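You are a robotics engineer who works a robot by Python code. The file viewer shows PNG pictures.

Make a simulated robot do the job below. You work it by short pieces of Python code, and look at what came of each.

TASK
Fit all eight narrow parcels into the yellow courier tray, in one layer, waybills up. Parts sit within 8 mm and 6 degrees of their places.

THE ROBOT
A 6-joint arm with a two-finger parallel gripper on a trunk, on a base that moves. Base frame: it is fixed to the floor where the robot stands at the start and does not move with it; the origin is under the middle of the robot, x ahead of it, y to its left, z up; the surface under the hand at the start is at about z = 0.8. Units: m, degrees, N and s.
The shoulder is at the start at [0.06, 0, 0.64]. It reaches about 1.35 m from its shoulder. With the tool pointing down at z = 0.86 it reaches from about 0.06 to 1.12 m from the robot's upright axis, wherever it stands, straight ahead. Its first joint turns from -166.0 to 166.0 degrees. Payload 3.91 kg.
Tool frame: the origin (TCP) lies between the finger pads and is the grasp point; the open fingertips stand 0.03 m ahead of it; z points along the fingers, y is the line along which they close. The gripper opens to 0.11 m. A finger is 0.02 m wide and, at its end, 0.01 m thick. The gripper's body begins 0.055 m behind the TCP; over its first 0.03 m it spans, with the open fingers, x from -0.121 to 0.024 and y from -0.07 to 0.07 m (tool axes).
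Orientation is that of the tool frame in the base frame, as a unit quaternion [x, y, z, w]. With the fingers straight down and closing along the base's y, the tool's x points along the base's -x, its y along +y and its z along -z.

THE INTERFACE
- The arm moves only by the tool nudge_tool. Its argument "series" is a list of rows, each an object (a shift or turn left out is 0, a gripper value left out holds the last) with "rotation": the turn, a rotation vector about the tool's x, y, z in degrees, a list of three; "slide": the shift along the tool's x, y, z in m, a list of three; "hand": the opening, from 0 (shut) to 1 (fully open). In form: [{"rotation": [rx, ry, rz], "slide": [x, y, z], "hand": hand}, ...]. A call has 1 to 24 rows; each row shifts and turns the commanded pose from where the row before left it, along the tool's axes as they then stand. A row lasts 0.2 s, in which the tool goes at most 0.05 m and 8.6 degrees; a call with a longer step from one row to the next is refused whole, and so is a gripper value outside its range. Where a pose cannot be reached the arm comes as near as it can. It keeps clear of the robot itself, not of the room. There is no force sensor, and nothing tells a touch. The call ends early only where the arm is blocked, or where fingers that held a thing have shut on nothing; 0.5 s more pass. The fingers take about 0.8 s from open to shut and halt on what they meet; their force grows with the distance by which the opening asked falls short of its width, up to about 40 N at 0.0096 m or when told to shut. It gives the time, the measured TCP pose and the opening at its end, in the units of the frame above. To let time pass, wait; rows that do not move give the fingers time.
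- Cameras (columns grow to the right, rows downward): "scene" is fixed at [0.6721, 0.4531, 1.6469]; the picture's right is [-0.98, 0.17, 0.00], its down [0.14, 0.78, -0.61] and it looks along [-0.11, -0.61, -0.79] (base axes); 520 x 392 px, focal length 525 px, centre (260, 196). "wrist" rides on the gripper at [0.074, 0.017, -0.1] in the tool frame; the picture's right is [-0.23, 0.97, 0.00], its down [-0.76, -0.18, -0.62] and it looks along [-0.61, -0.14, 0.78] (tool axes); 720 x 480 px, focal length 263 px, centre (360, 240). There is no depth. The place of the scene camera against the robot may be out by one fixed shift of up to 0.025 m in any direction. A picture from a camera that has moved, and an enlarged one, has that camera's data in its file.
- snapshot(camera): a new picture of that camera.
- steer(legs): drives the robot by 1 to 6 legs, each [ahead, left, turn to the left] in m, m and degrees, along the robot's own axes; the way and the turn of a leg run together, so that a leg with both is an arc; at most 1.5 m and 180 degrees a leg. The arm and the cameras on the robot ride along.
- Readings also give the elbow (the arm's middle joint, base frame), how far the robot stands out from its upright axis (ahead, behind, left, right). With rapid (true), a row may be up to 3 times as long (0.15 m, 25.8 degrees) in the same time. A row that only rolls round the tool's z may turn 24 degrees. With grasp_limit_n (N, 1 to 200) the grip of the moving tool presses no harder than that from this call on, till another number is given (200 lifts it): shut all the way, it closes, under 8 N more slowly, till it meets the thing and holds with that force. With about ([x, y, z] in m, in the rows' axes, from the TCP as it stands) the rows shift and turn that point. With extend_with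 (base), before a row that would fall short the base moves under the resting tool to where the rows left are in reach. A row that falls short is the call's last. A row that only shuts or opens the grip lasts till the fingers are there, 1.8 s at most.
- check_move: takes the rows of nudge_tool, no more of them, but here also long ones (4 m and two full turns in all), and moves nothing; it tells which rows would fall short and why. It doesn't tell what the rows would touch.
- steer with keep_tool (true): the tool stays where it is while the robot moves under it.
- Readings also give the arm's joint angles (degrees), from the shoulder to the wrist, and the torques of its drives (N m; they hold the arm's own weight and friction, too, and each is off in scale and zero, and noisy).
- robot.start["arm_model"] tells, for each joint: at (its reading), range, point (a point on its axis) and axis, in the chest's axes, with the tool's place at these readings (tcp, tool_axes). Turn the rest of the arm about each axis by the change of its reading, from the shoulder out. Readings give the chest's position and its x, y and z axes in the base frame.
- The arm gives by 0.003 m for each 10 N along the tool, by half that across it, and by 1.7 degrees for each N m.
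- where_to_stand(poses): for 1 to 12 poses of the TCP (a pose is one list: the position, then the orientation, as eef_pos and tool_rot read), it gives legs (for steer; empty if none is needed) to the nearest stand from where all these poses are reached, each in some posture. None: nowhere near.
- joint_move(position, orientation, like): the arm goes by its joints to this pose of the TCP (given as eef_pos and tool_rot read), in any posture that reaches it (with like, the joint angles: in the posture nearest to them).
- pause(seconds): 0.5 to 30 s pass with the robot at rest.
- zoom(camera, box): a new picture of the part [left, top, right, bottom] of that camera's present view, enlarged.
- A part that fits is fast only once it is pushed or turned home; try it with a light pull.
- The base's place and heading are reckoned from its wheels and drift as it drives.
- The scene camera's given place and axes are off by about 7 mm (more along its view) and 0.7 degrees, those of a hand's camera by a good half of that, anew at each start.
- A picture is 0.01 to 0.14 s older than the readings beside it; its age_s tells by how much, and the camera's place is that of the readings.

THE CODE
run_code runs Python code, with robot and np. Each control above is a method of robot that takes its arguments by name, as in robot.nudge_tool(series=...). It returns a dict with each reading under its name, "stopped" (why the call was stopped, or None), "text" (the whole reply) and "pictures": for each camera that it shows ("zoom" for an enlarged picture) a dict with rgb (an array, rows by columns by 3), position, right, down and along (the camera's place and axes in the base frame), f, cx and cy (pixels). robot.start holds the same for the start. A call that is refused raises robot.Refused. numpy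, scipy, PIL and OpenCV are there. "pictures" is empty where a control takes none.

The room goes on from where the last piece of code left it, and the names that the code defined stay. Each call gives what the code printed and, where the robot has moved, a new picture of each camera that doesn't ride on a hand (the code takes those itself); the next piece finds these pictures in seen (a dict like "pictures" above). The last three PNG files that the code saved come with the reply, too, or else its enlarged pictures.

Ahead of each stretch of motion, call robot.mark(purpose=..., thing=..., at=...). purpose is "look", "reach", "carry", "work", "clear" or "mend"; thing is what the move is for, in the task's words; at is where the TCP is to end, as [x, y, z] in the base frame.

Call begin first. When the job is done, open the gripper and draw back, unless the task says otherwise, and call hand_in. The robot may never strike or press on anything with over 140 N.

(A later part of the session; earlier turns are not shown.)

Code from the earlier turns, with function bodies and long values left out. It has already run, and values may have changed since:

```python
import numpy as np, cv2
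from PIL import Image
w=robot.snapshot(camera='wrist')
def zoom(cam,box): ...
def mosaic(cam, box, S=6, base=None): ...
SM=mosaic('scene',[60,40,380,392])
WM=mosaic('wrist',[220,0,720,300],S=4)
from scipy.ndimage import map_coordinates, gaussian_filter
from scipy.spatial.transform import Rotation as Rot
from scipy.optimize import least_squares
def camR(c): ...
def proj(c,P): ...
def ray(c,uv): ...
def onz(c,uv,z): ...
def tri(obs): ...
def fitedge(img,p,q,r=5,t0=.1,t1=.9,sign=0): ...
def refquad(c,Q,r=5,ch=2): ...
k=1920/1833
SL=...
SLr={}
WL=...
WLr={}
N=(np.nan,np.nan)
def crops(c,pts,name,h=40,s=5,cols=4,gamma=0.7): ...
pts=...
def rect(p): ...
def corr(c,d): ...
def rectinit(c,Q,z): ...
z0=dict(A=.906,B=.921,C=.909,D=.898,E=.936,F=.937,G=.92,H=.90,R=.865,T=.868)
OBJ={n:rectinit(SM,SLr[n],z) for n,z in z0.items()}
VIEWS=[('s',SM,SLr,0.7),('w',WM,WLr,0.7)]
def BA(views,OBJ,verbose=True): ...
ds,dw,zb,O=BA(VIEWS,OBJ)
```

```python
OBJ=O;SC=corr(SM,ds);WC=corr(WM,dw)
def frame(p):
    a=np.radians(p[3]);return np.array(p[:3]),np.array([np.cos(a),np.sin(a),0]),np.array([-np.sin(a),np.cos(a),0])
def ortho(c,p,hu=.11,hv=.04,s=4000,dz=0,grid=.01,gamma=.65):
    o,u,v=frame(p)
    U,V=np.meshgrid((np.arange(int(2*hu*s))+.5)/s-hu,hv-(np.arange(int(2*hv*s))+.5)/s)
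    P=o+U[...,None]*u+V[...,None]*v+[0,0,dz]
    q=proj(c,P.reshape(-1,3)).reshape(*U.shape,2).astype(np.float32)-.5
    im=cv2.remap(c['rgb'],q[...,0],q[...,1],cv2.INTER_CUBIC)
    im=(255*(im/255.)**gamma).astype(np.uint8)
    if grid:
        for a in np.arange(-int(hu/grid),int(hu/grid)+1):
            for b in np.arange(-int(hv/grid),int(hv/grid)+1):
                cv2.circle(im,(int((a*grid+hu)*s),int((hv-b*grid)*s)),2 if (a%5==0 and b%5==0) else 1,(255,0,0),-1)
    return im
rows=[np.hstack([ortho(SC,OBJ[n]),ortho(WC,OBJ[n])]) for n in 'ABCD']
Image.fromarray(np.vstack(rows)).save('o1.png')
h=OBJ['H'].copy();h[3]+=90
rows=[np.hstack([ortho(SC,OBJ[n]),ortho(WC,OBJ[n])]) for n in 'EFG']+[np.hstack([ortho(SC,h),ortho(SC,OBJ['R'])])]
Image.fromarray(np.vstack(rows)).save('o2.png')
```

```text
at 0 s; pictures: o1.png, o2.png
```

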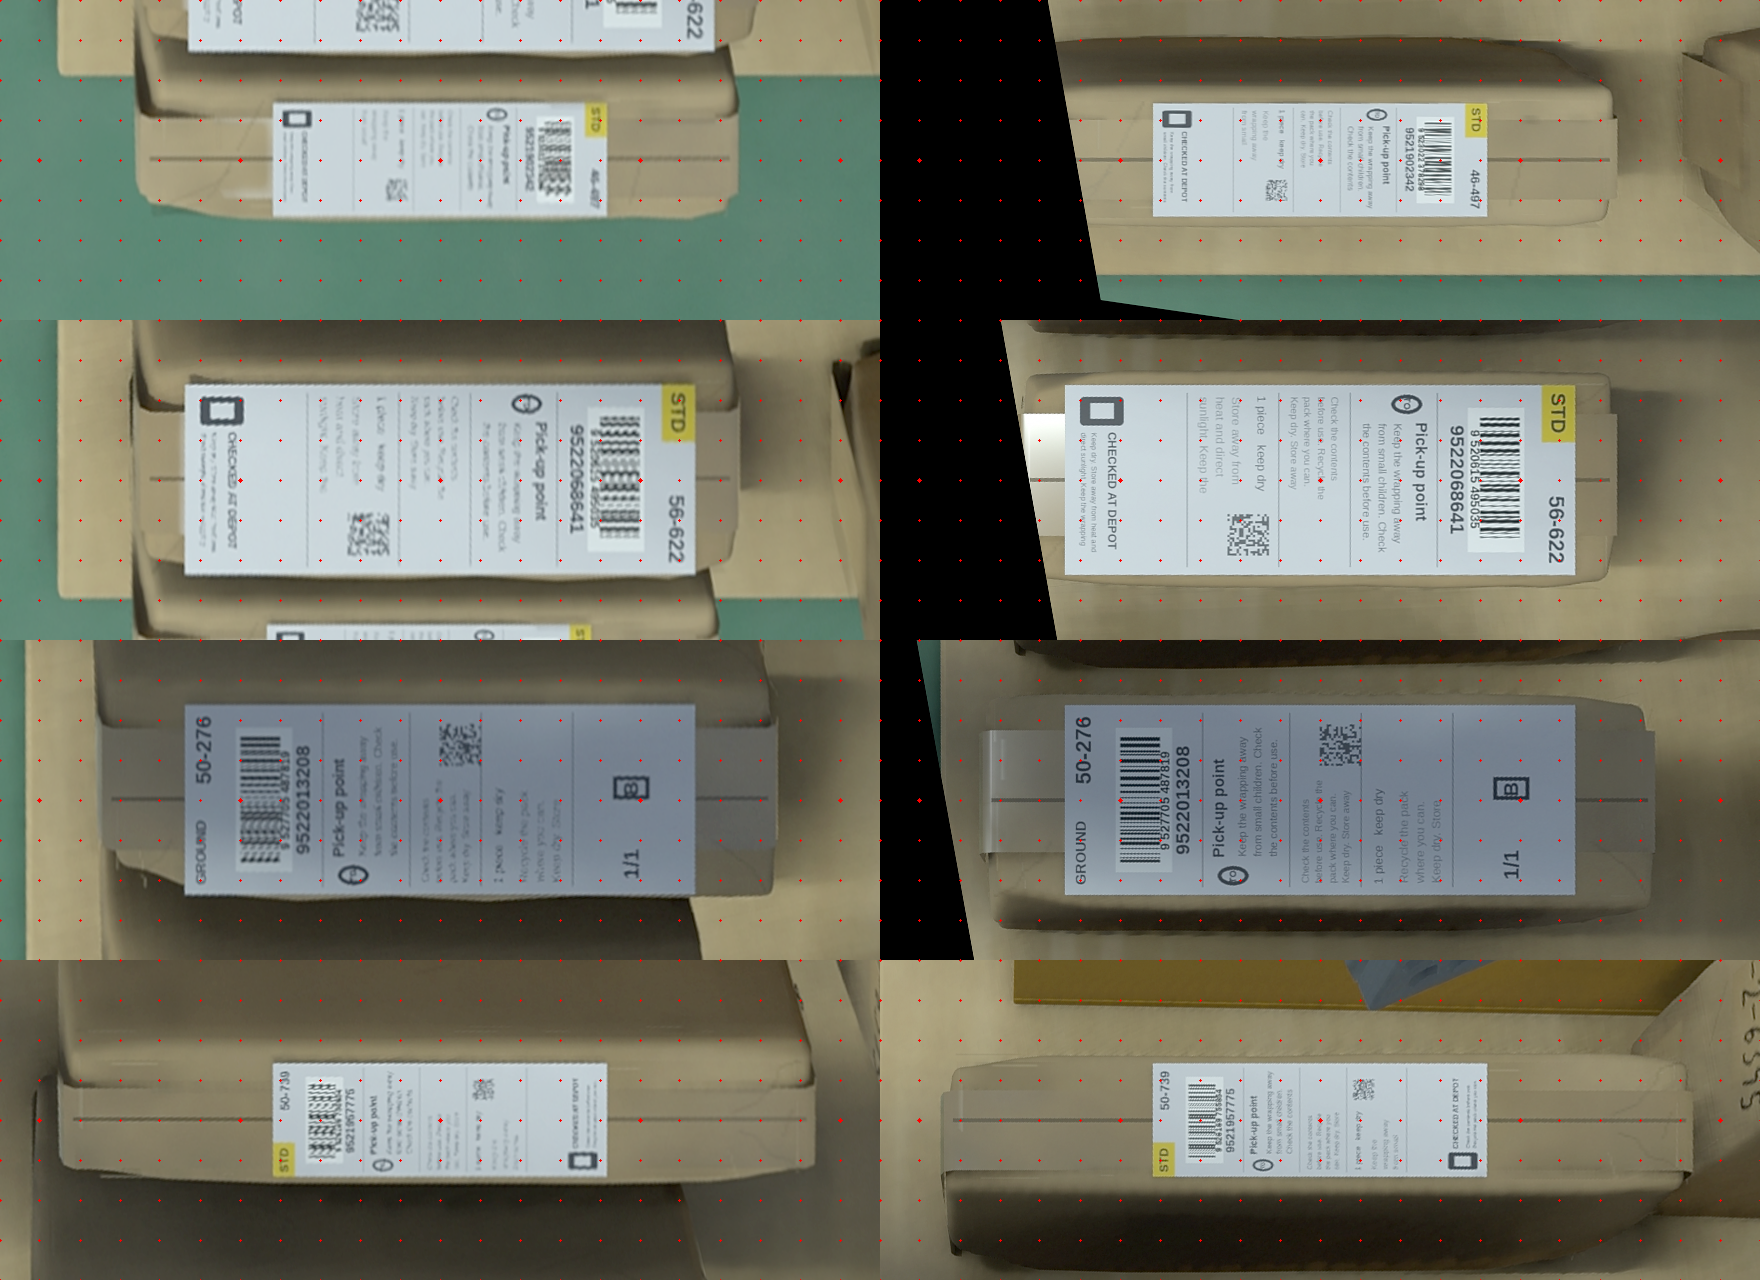

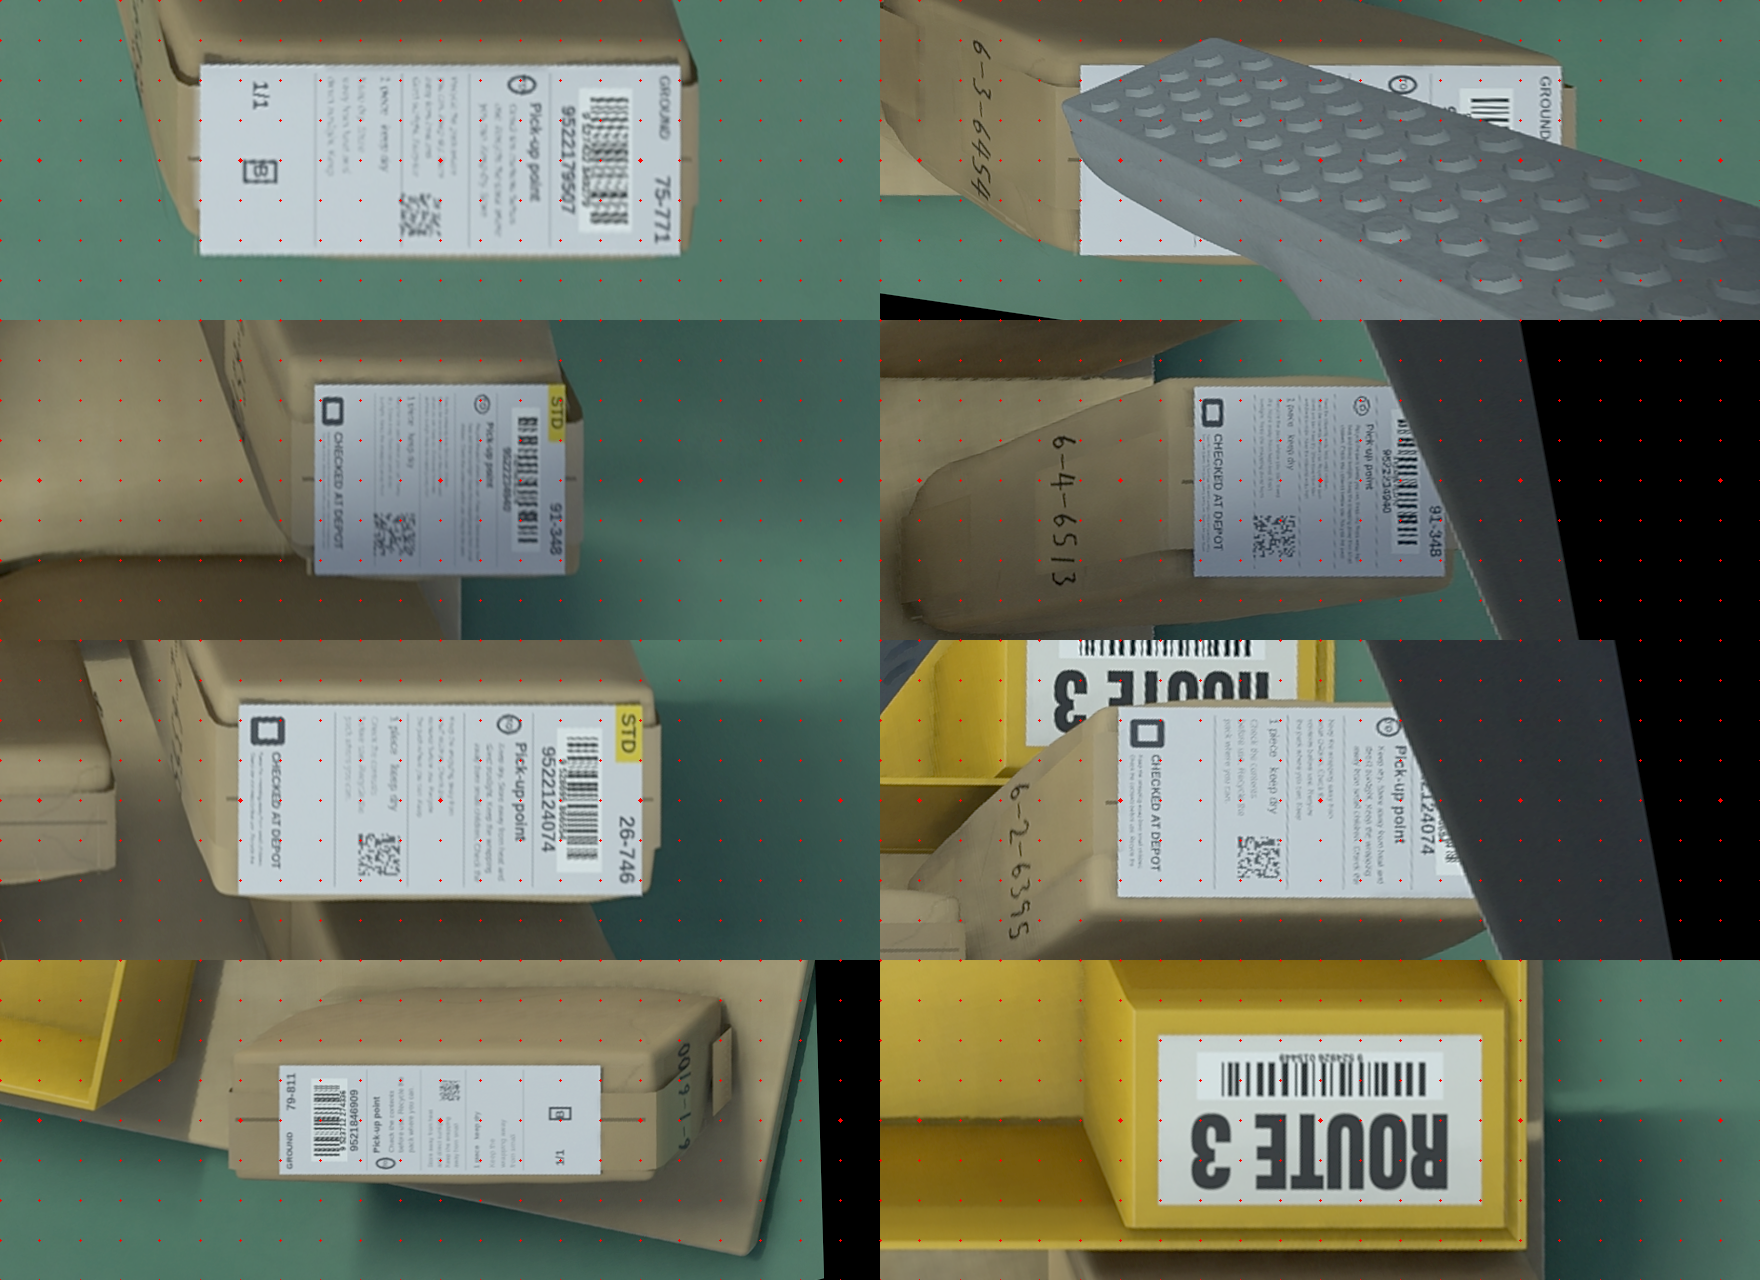

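```python
DIM=dict(A=(8,2),B=(8,3),C=(9,3),D=(10,2),E=(7,3),F=(4,3),G=(6,3),H=(6,2))
g=np.full((15,11),'.');g[10:,:3]='#'
sols=[]
def rec(left,pl):
    e=np.argwhere(g=='.')
    if not len(e): sols.append((dict(pl),g.copy()));return
    i,j=e[0]
    for n in left:
        for a,b in (DIM[n],DIM[n][::-1]):
            if i+a<=15 and j+b<=11 and (g[i:i+a,j:j+b]=='.').all():
                g[i:i+a,j:j+b]=n;pl[n]=(int(i),int(j),a,b);rec([m for m in left if m!=n],pl);del pl[n];g[i:i+a,j:j+b]='.'
rec(list(DIM),{})
print(len(sols))
for s,G_ in sols:
    print(s);print('\n'.join(''.join(G_[:,j]) for j in range(10,-1,-1)));print()
Image.fromarray(ortho(SC,OBJ['T'],.16,.125,5000)).save('t1.png')
Image.fromarray(ortho(WC,OBJ['T'],.16,.125,5000)).save('t2.png')
```

```text
1
{'A': (0, 0, 2, 8), 'C': (0, 8, 9, 3), 'B': (2, 0, 8, 3), 'D': (2, 3, 10, 2), 'E': (2, 5, 7, 3), 'F': (9, 5, 3, 4), 'H': (9, 9, 6, 2), 'G': (12, 3, 3, 6)}
CCCCCCCCCHHHHHH
CCCCCCCCCHHHHHH
CCCCCCCCCFFFGGG
AAEEEEEEEFFFGGG
AAEEEEEEEFFFGGG
AAEEEEEEEFFFGGG
AADDDDDDDDDDGGG
AADDDDDDDDDDGGG
AABBBBBBBB#####
AABBBBBBBB#####
AABBBBBBBB#####
at 0 s; pictures: t1.png, t2.png
```

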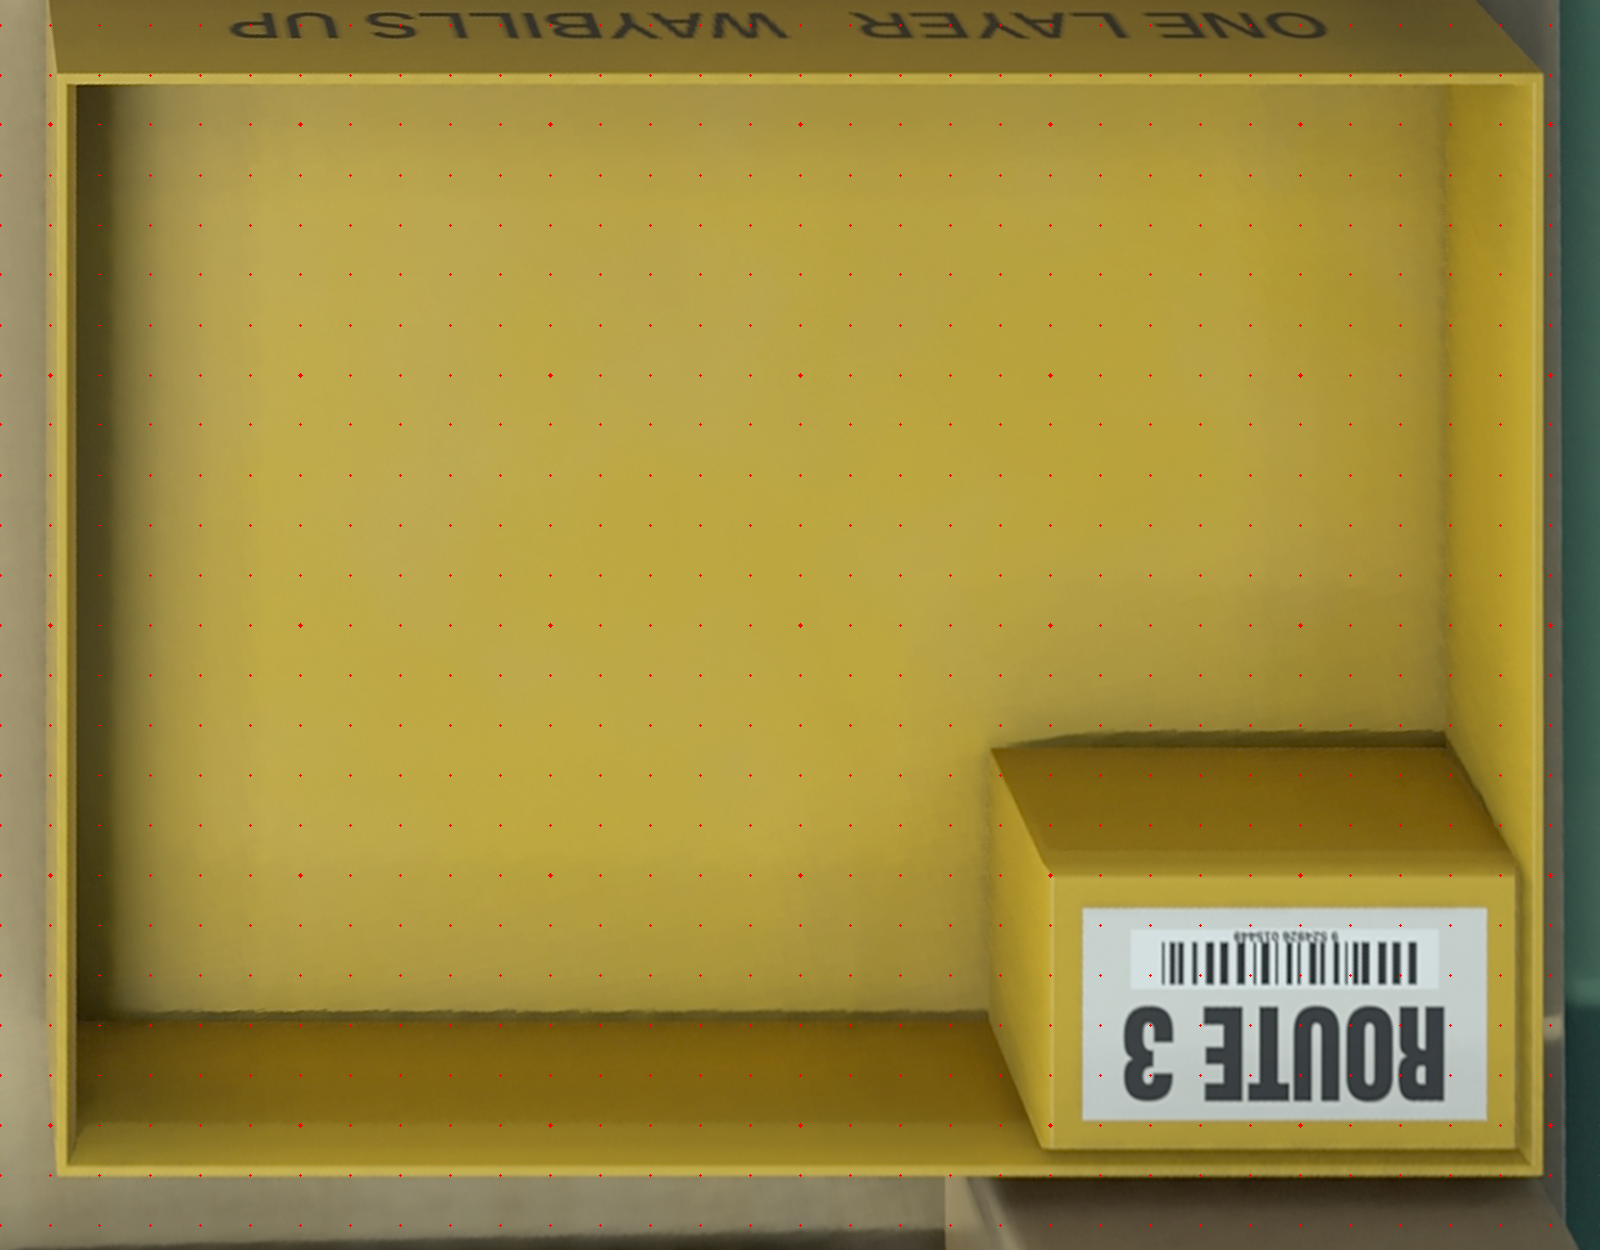

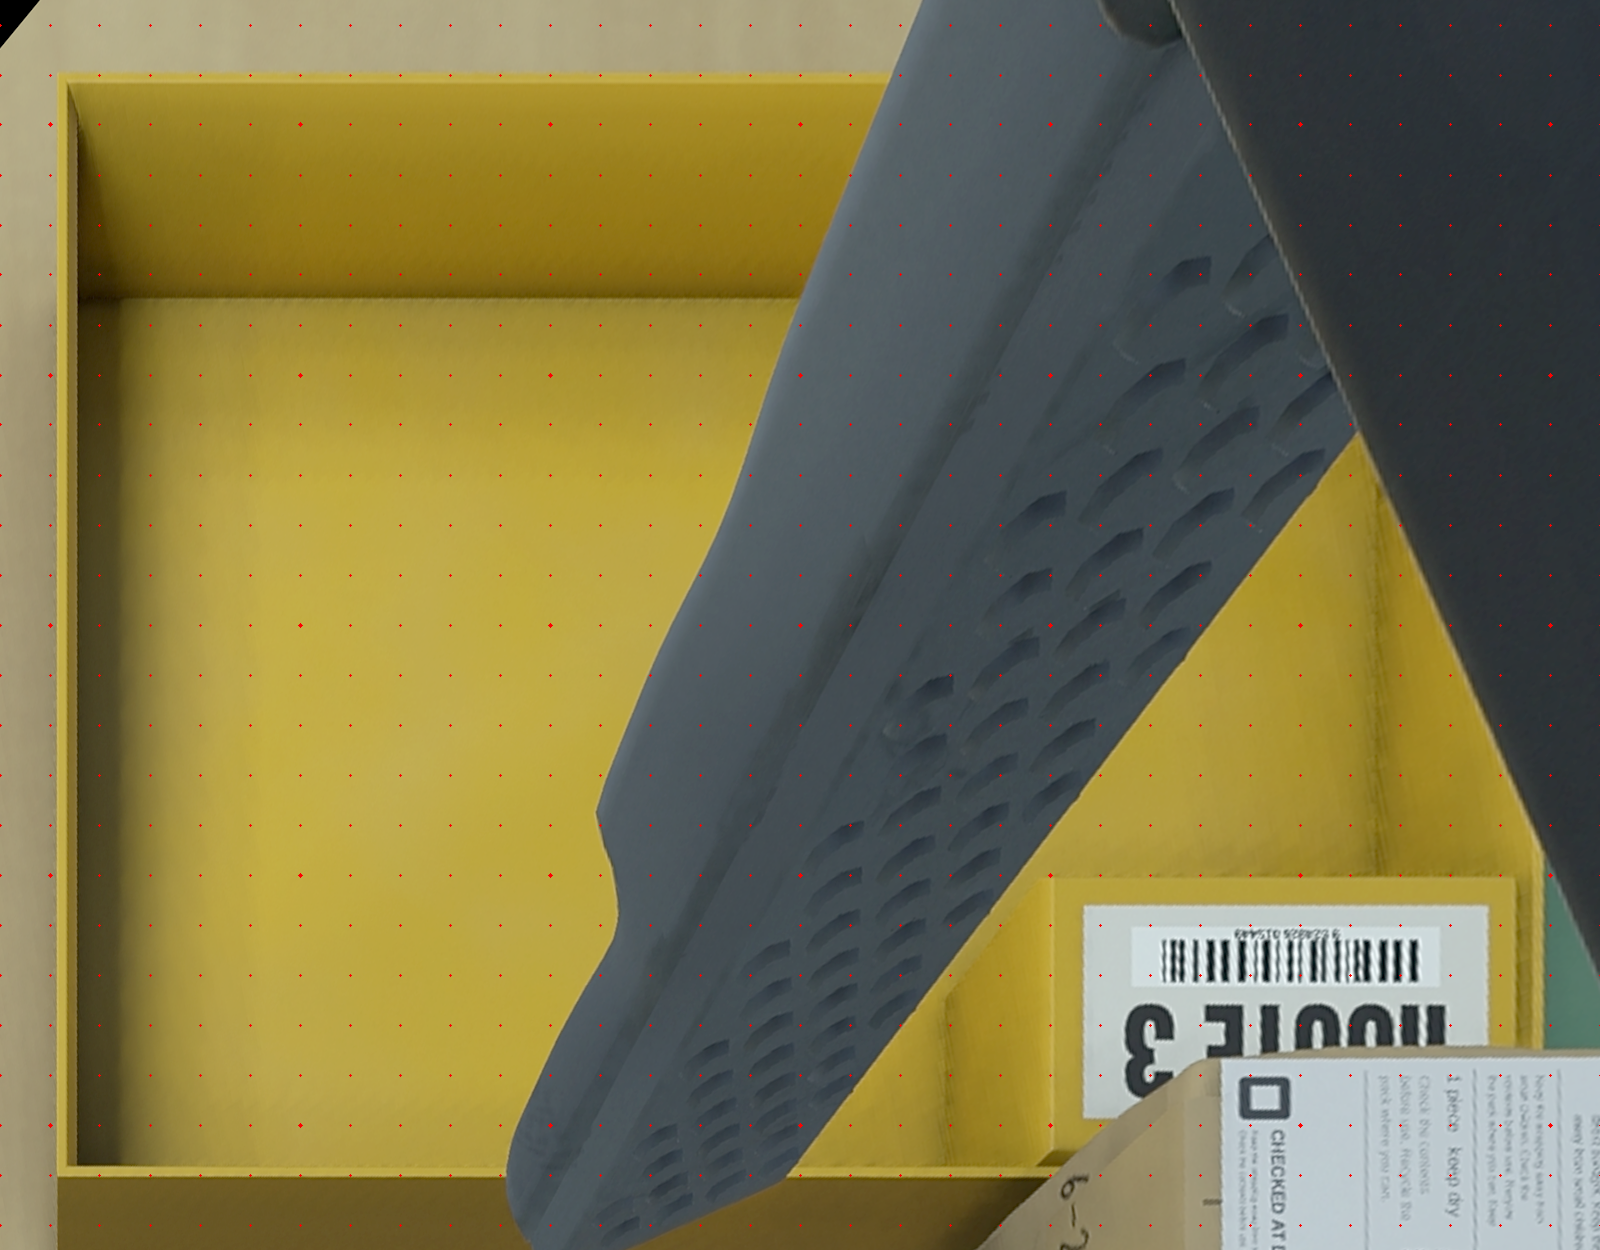

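```python
LAY=sols[0][0]
st=robot.start
print(w.keys())
def pose(r): return np.array(r['eef_pos']),Rot.from_quat(r['tool_rot']).as_matrix()
p0,R0=pose(st)
def drawpoly(im,c,P,col=(255,0,0),closed=True,th=1):
    q=proj(c,P)-.5
    cv2.polylines(im,[np.round(q*16).astype(np.int32)],closed,col,th,cv2.LINE_AA,4)
def drawfingers(im,c,p,R,wd,col):
    for s in (1,-1):
        for z in (.03,0,-.03):
            P=np.array([(-.01,s*wd/2,z),(.01,s*wd/2,z),(.01,s*(wd/2+.01),z),(-.01,s*(wd/2+.01),z)])
            drawpoly(im,c,p+P@R.T,col)
SF=mosaic('scene',[270,0,356,100])
im=(255*(SF['rgb']/255.)**.6).astype(np.uint8);drawfingers(im,corr(SF,ds),p0,R0,.11,(255,0,0));Image.fromarray(cv2.resize(im,None,fx=2,fy=2)).save('f1.png')
im=(255*(WM['rgb']/255.)**.6).astype(np.uint8);drawfingers(im,WC,p0,R0,.11,(255,0,0));Image.fromarray(im[500:]).save('f2.png')
print(st['eef_pos'],st['tool_rot'],R0.T@(WM['position']-p0),R0.T@camR(WM))
```

```text
dict_keys(['stopped', 'text', 'taken', 'pictures'])
[0.4749, -0.2942, 1.0888] [0.001, 1.0, 0.0, -0.001] [ 0.072   0.0168 -0.0984] [[-0.2245 -0.7616 -0.6079]
 [ 0.9745 -0.1763 -0.139 ]
 [-0.0014 -0.6236  0.7817]]
at 0 s; pictures: f1.png, f2.png
```

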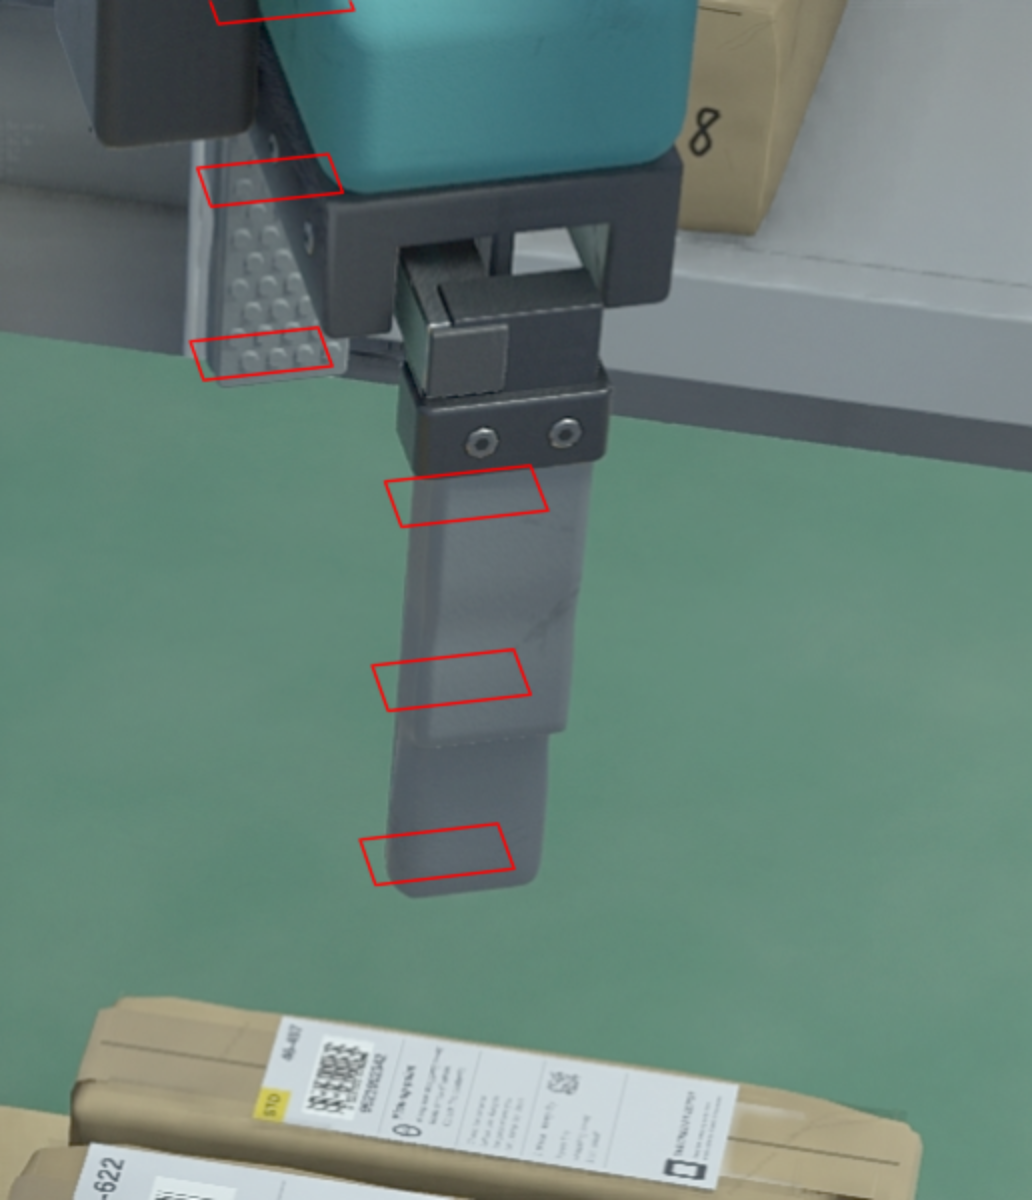

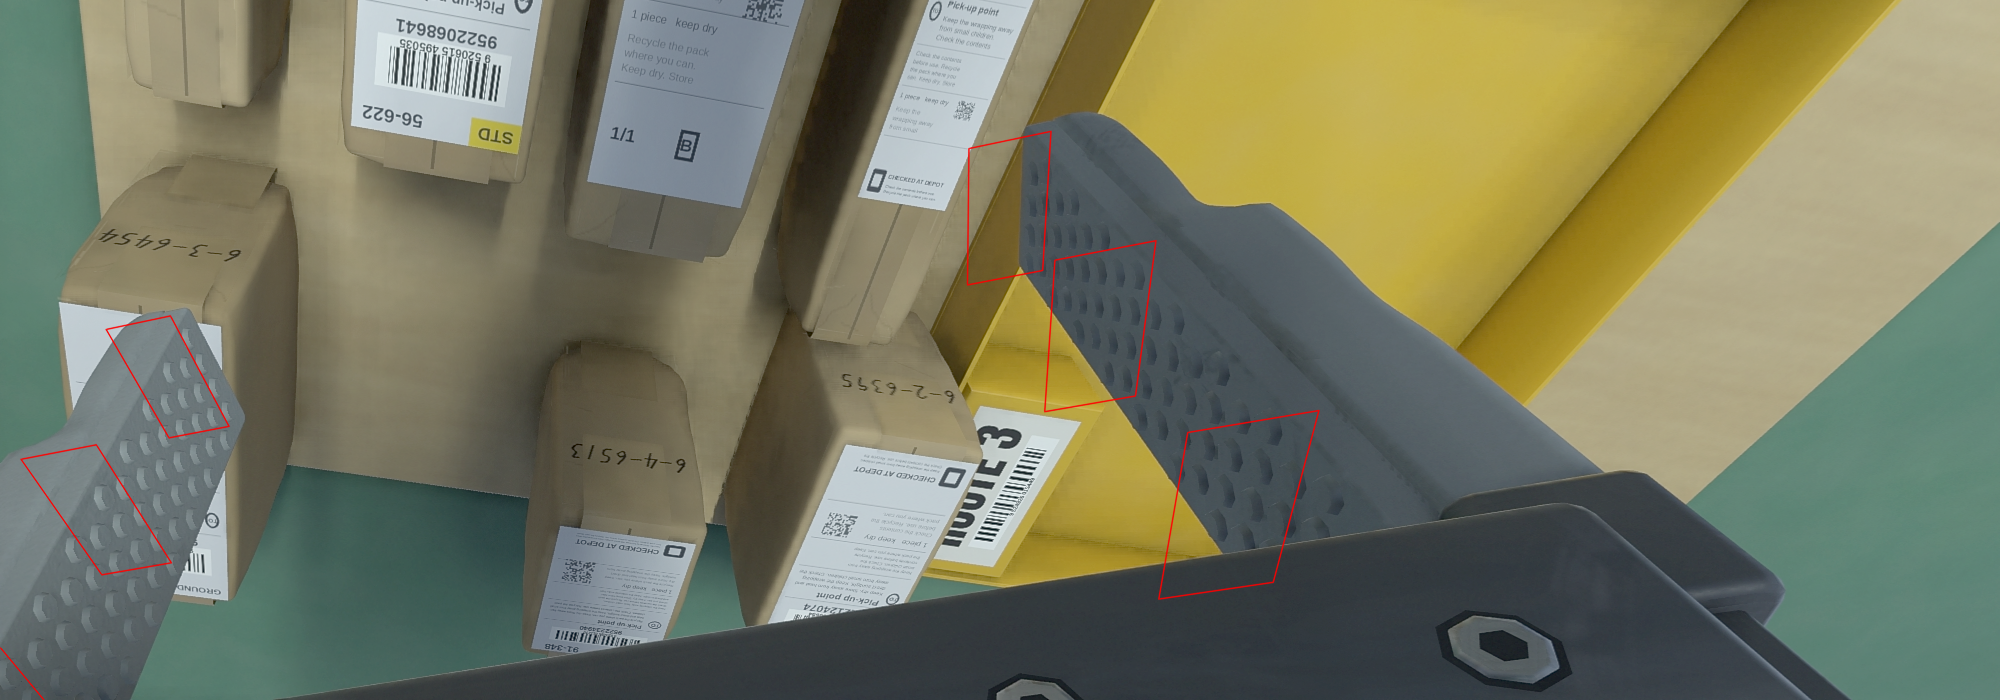

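```python
RC0=R0.T@camR(WM);TC0=np.array([.074,.017,-.1])
def wcam(c,p,R,dw):
    o=dict(c);o['position']=p+R@(TC0+dw[:3]);M=R@RC0@Rot.from_rotvec(np.radians(dw[3:6])).as_matrix()
    o['right'],o['down'],o['along']=M.T;return o
VW=[dict(kind='s',c=SM,obs=SLr,sg=.6),dict(kind='w',c=WM,obs=WLr,sg=.6,p=p0,R=R0)]
FT=np.array([(.01,.0555,.03),(-.01,.0555,.03),(.01,-.0555,.03),(-.01,-.0555,.03)]);FTW=np.array([(1024,628),(1020,767),(189,809),(245,918)])
FS=np.array([(0,-.0555,.03),(0,.064,.03)]);FSO=np.array([(284.5,380),(470,890)])/2
from scipy.sparse import lil_matrix
def BA2(VW,OBJ,verbose=False,sp=.0004,sr=.1):
    names=list(OBJ);wi=[i for i,v in enumerate(VW) if v['kind']=='w'];no=13+6*len(names)
    def unpack(x): return x[:6],x[6:12],x[12],{n:x[13+6*i:19+6*i] for i,n in enumerate(names)},{i:x[no+6*j:no+6*j+6] for j,i in enumerate(wi)}
    def tp(i,E): return VW[i]['p']+E[i][:3],Rot.from_rotvec(np.radians(E[i][3:])).as_matrix()@VW[i]['R']
    def res(x,rep=False):
        ds,dw,zb,O,E=unpack(x);r=[];RP={n:rect(O[n]) for n in O};RP['Tb']=RP['T'].copy();RP['Tb'][:,2]=zb
        for i,v in enumerate(VW):
            cc=corr(v['c'],ds) if v['kind']=='s' else wcam(v['c'],*tp(i,E),dw)
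            e=proj(cc,np.vstack([RP[n] for n in v['obs']]))-np.vstack(list(v['obs'].values()));e=e[np.isfinite(e)]
            if rep:
                v['cc']=cc
                if i in E: v['e']=E[i].copy()
                if verbose: print(i,v['kind'],list(v['obs']),'rms %.2f max %.2f'%(e.std(),abs(e).max()),E.get(i,''))
            r.append(e/v['sg'])
        r.append((proj(wcam(WM,np.zeros(3),np.eye(3),dw),FT)-FTW).ravel()/7)
        p,R=tp(1,E);r.append((proj(corr(SF,ds),p+FS@R.T)-FSO).ravel()/3)
        if rep and verbose: print('fingers',r[-2]*7,r[-1]*3)
        r+=[ds[:3]/.015,ds[3:]/.6,dw[:3]/.004,dw[3:]/.4,[(O[n][2]-OBJ[n][2])/.05 for n in names],[(O['H'][4]-O['A'][4])/.0002]]
        for i in E: r+=[E[i][:3]/sp,E[i][3:]/sr]
        return np.concatenate(r)
    x0=np.r_[ds,dw,zb,np.concatenate([OBJ[n] for n in names]),np.concatenate([VW[i].get('e',np.zeros(6)) for i in wi])]
    s=least_squares(res,x0,x_scale='jac',loss='soft_l1',f_scale=2,max_nfev=40)
    res(s.x,True)
    return unpack(s.x)[:4]
SLr['H']=np.roll(SLr['H'],1,0);OBJ['H']=rectinit(SC,SLr['H'],.871);dw=np.zeros(6)
ds,dw,zb,OBJ=BA2(VW,OBJ,True)
print(ds,dw,zb)
for n in OBJ: print(n,OBJ[n])

def Rdown(psi): return Rot.from_euler('z',psi,degrees=True).as_matrix()@np.diag([-1.,1,-1])
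def yaw(R): return np.degrees(np.arctan2(-R[1,0],-R[0,0]))
def rows_from(p,R,poses):
    out=[]
    for q,S,h in poses:
        d=dict(slide=(R.T@(q-p)).tolist(),rotation=np.degrees(Rot.from_matrix(R.T@S).as_rotvec()).tolist())
        if h is not None: d['hand']=float(np.clip(h/.11,0,1))
        out.append(d);p,R=q,S
    return out
print(robot.check_move(series=rows_from(p0,R0,[(np.array([.42,-.385,.95]),Rdown(-23),None),(np.array([.42,-.385,.885]),Rdown(-23),None),(np.array([.53,-.04,.885]),Rdown(66.5),None),(np.array([.86,.08,.885]),Rdown(78),None),(np.array([.77,-.02,.885]),Rdown(-23),None)]))['text'])
```

```text
0 s ['A', 'B', 'C', 'D', 'E', 'F', 'G', 'H', 'R', 'T', 'Tb'] rms 0.26 max 0.81 
1 w ['A', 'B', 'C', 'D', 'E', 'F', 'G', 'R', 'T', 'Tb'] rms 0.30 max 1.28 [-0.      0.      0.     -0.0182  0.0192  0.0042]
fingers [-1.2463 -0.8855 -2.9415  2.1069  1.1749 -4.3139  3.9045  0.5596] [ 0.5934  0.1187 -1.401  -1.2272]
[-0.0058  0.003   0.0186 -0.2882 -0.1085  0.1039] [-0.0042 -0.0054  0.0029  0.1791 -0.3852 -0.0805] 0.8094113345919876
A [  0.4188  -0.388    0.8754 -23.3104   0.083    0.0281]
B [  0.4485  -0.319    0.8976 -23.3096   0.1268   0.0472]
C [  0.4831  -0.2588   0.8896 -23.4844   0.1268   0.0472]
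D [  0.5262  -0.1973   0.8816 -22.5703   0.083    0.0282]
E [  0.5871  -0.466    0.9134 -23.2276   0.1193   0.0472]
F [  0.6736  -0.3284   0.9219 -23.3271   0.0623   0.0477]
G [  0.6908  -0.2375   0.9061 -23.1766   0.1002   0.0475]
H [ 0.8565  0.0728  0.8701 78.2455  0.083   0.0281]
R [  0.7179  -0.1762   0.8513 -23.6143   0.0803   0.0422]
T [  0.6606  -0.067    0.8509 -23.6243   0.2951   0.2191]
every row is in reach
at 0 s; pictures: scene
```

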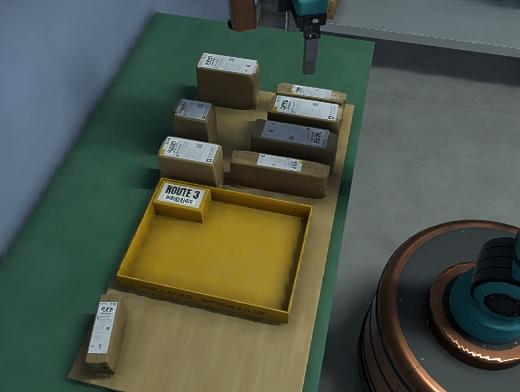

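```python
CMD=dict(p=p0.copy(),R=R0.copy(),h=.11)
from scipy.spatial.transform import Slerp
def run(poses,**kw):
    global LAST
    rows=rows_from(CMD['p'],CMD['R'],poses)
    assert len(rows)<=24,len(rows)
    r=robot.nudge_tool(series=rows,**kw)
    CMD['p'],CMD['R']=poses[-1][0].copy(),poses[-1][1].copy()
    for q in poses:
        if q[2] is not None: CMD['h']=q[2]
    p,R=pose(r);LAST=r
    print('t',r['time_s'],'rows',len(rows),'stopped',r['stopped'],'pos',p,'err mm',((p-CMD['p'])*1e3).round(1),'deg',np.degrees(Rot.from_matrix(R@CMD['R'].T).as_rotvec()).round(2),'w',r['width'])
    return r
def path(way,R1,h=None,rad=.04,v=.042,turn=(0,1),vr=8.0,n=None,hat=0,ramp=2.0):
    pts=[CMD['p']]+[np.array(q,float) for q in way];dense=[pts[0]]
    for i in range(1,len(pts)-1):
        a,b,c=pts[i-1:i+2];la,lc=np.linalg.norm(b-a),np.linalg.norm(c-b)
        ri=rad[i-1] if hasattr(rad,'__len__') else rad
        ra=min(ri,la*(1 if i==1 else .5));rc=min(ri,lc*(1 if i==len(pts)-2 else .5))
        s=b+(a-b)/la*ra;e=b+(c-b)/lc*rc
        dense+=[(1-t)**2*s+2*t*(1-t)*b+t*t*e for t in np.linspace(0,1,20)]
    dense=np.array(dense+[pts[-1]]);S=np.r_[0,np.cumsum(np.linalg.norm(np.diff(dense,axis=0),axis=1))];L=S[-1]
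    rv=Rot.from_matrix(R1@CMD['R'].T).as_rotvec();ang=np.degrees(np.linalg.norm(rv))
    f=np.linspace(0,1,401);fr=np.clip((f-turn[0])/(turn[1]-turn[0]),0,1)
    T=np.r_[0,np.cumsum(np.maximum(np.diff(f)*L/v,np.diff(fr)*ang/vr))]
    if n is None: n=int(np.ceil(T[-1]+ramp))
    t=np.linspace(0,n,n*50+1);vel=np.minimum(1,np.minimum(t,n-t)/ramp);c=np.cumsum(vel);c=c/c[-1]
    fs=np.interp(c[50::50]*T[-1],T,f);out=[]
    for a in fs:
        out.append((np.array([np.interp(a*L,S,dense[:,j]) for j in range(3)]),Rot.from_rotvec(rv*np.interp(a,f,fr)).as_matrix()@CMD['R'],h if a>=hat else None))
    return out
def wristview(box=[0,0,720,330],S=3):
    c=mosaic('wrist',box,S);p,R=pose(LAST)
    print('cam in tool',R.T@(c['position']-p),np.degrees(Rot.from_matrix(RC0.T@R.T@camR(c)).as_rotvec()))
    return dict(kind='w',c=c,p=p,R=R,obs={},sg=.6)
def show(v,name,extra=()):
    cc=v.get('cc') or (wcam(v['c'],v['p'],v['R'],dw) if v['kind']=='w' else corr(v['c'],ds))
    im=(255*(v['c']['rgb']/255.)**.75).astype(np.uint8)
    for n in LIVE:
        P=rect(OBJ[n])
        if (((P-cc['position'])@cc['along'])>.02).all(): drawpoly(im,cc,P)
    for P in extra: drawpoly(im,cc,P,(0,255,255))
    Image.fromarray(im).save(name)
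LIVE=list(OBJ)
a=OBJ['A'];tgt=np.array([a[0],a[1],.945])
robot.mark(purpose='reach',thing='narrow parcel 46-497',at=[a[0],a[1],a[2]+.03-.021])
r=run(path([tgt+[0,0,.04],tgt],Rdown(a[3]),h=.05,turn=(0,.8)))
v=wristview();show(v,'v.png')
```

```text
t 2.6 rows 7 stopped None pos [ 0.4168 -0.3883  0.9462] err mm [-2.  -0.3  1.2] deg [ 0.07 -0.25  0.35] w 0.0502
cam in tool [ 0.0719  0.0171 -0.0989] [-0.0008 -0.1455  0.1988]
at 3 s; pictures: scene
```

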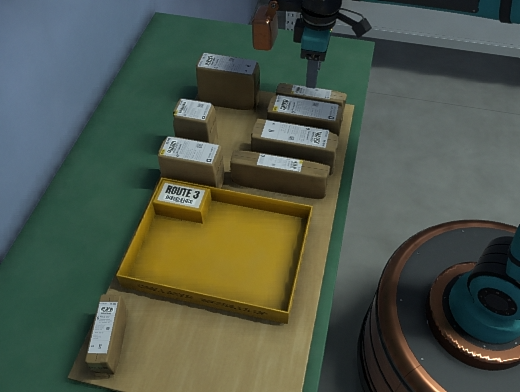

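View /workdir/runs/start0/v.png

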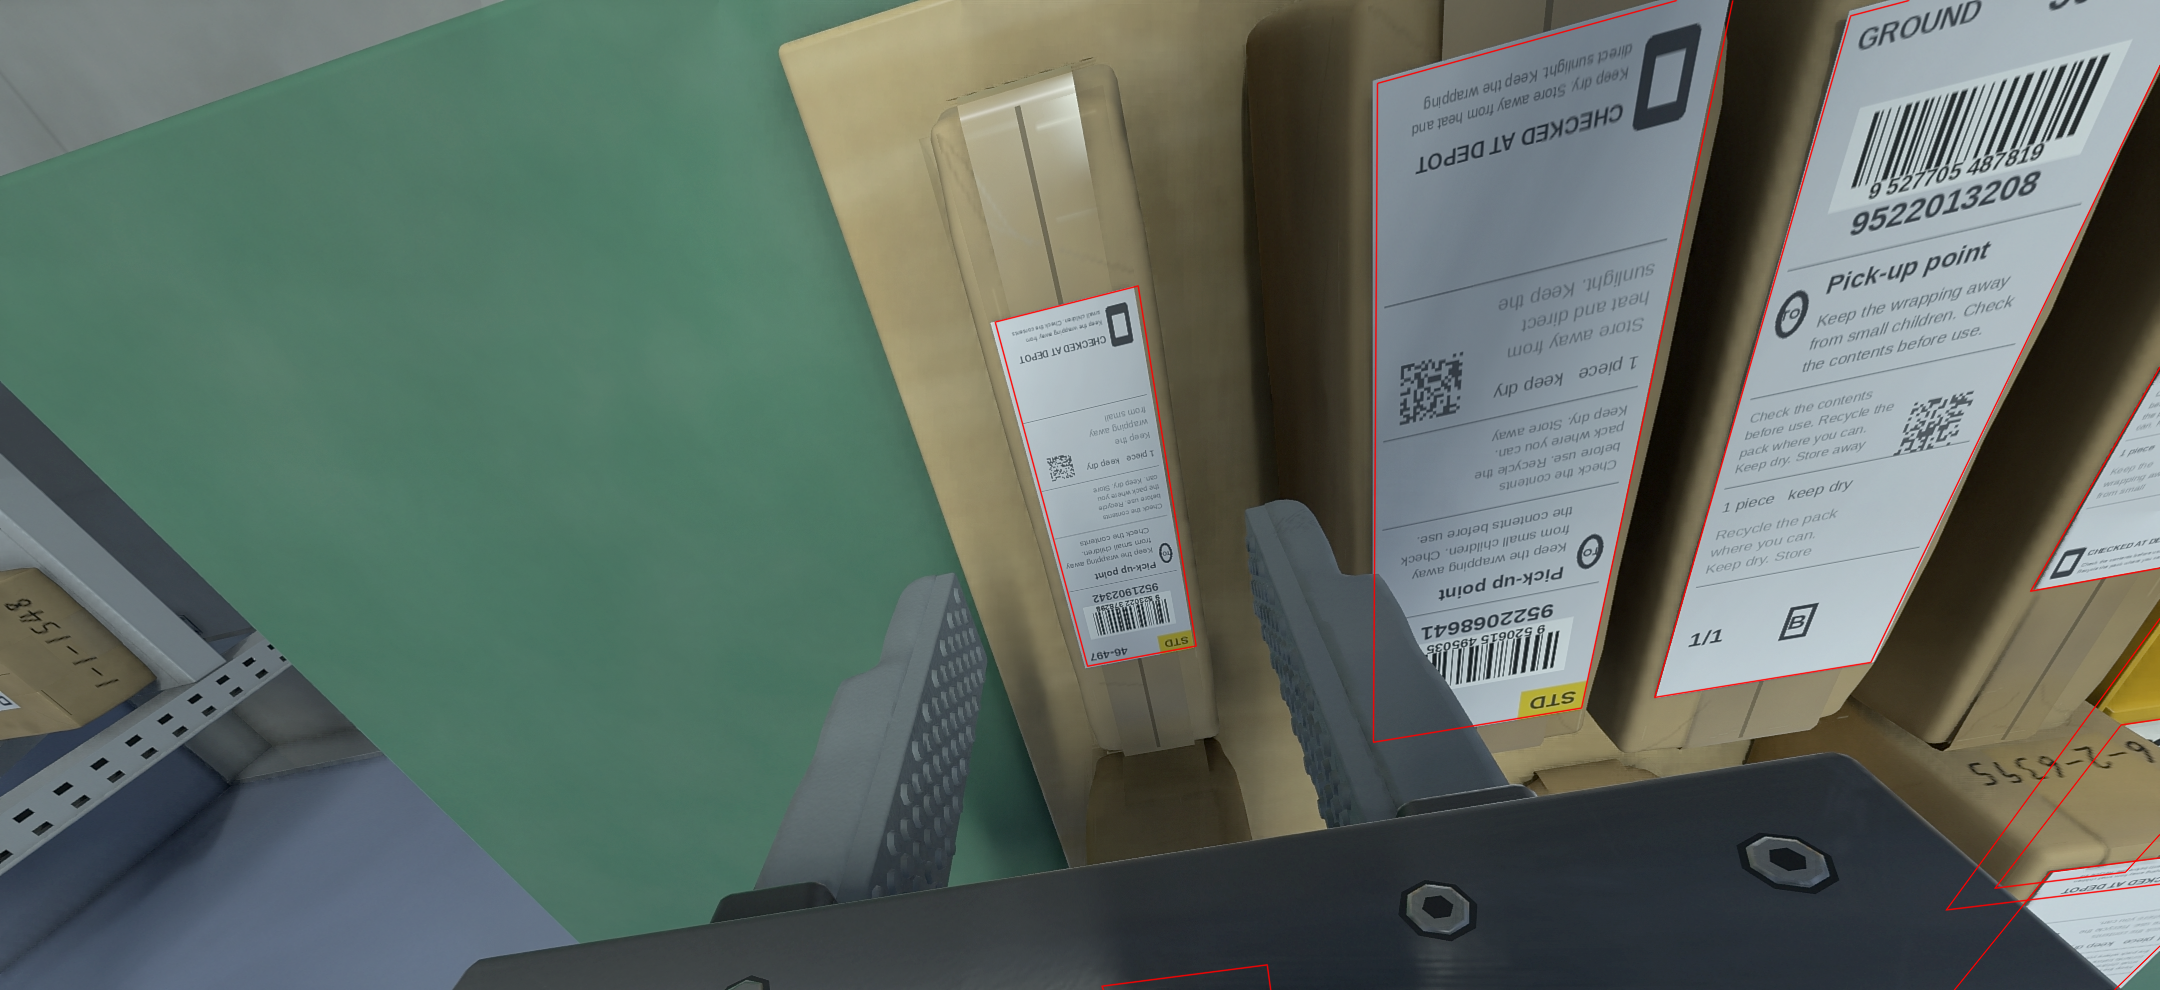

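```python
print(r['text']);print({k_:{a:b for a,b in c.items() if a!='rgb'} for k_,c in r['pictures'].items()});print({a:b for a,b in v['c'].items() if a!='rgb'})
s_=robot.snapshot(camera='wrist');print(s_['text'],s_['taken'],{a:b for a,b in s_['pictures']['wrist'].items() if a!='rgb'})
```

```text
time_s: 2.6
eef_pos: [0.4168, -0.3883, 0.9462]
tool_rot: [0.199, 0.98, 0.001, 0.002]
width: 0.0502
joint angles: [47.5, -6.2, 0.0, 109.7, 0.3, 76.4, -24.6]
joint torques: [-0.02, -28.13, 0.84, -26.4, 0.21, -0.42, 0.0]
elbow: [0.0442, 0.0169, 1.2343]
joints allow a turn about the tool's z of: [190.0, -140.0]
robot x, y, heading: [-0.0014, 0.0024, -0.1]
stands out: [0.545, 0.305, 0.305, 0.465]
chest position: [0.062, -0.001, 0.6385]
chest axes: [[1.0, 0.0, -0.0019], [0.0, 1.0, 0.0011], [0.0019, -0.0011, 1.0]]
{}
{'position': array([ 0.3568, -0.3446,  1.0449]), 'right': array([0.5903, 0.8072, 0.005 ]), 'down': array([ 0.6277, -0.4629,  0.6258]), 'along': array([ 0.5075, -0.3662, -0.78  ]), 'f': 788.6999999999999, 'cx': 1080.0, 'cy': 720.0, 'age_s': 0.025}
taken  {'position': array([ 0.3568, -0.3446,  1.0449]), 'right': array([0.5903, 0.8072, 0.005 ]), 'down': array([ 0.6277, -0.4629,  0.6258]), 'along': array([ 0.5075, -0.3662, -0.78  ]), 'f': 262.9, 'cx': 360.0, 'cy': 240.0, 'age_s': 0.025}
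at 3 s; pictures: none, as the robot has not moved
```

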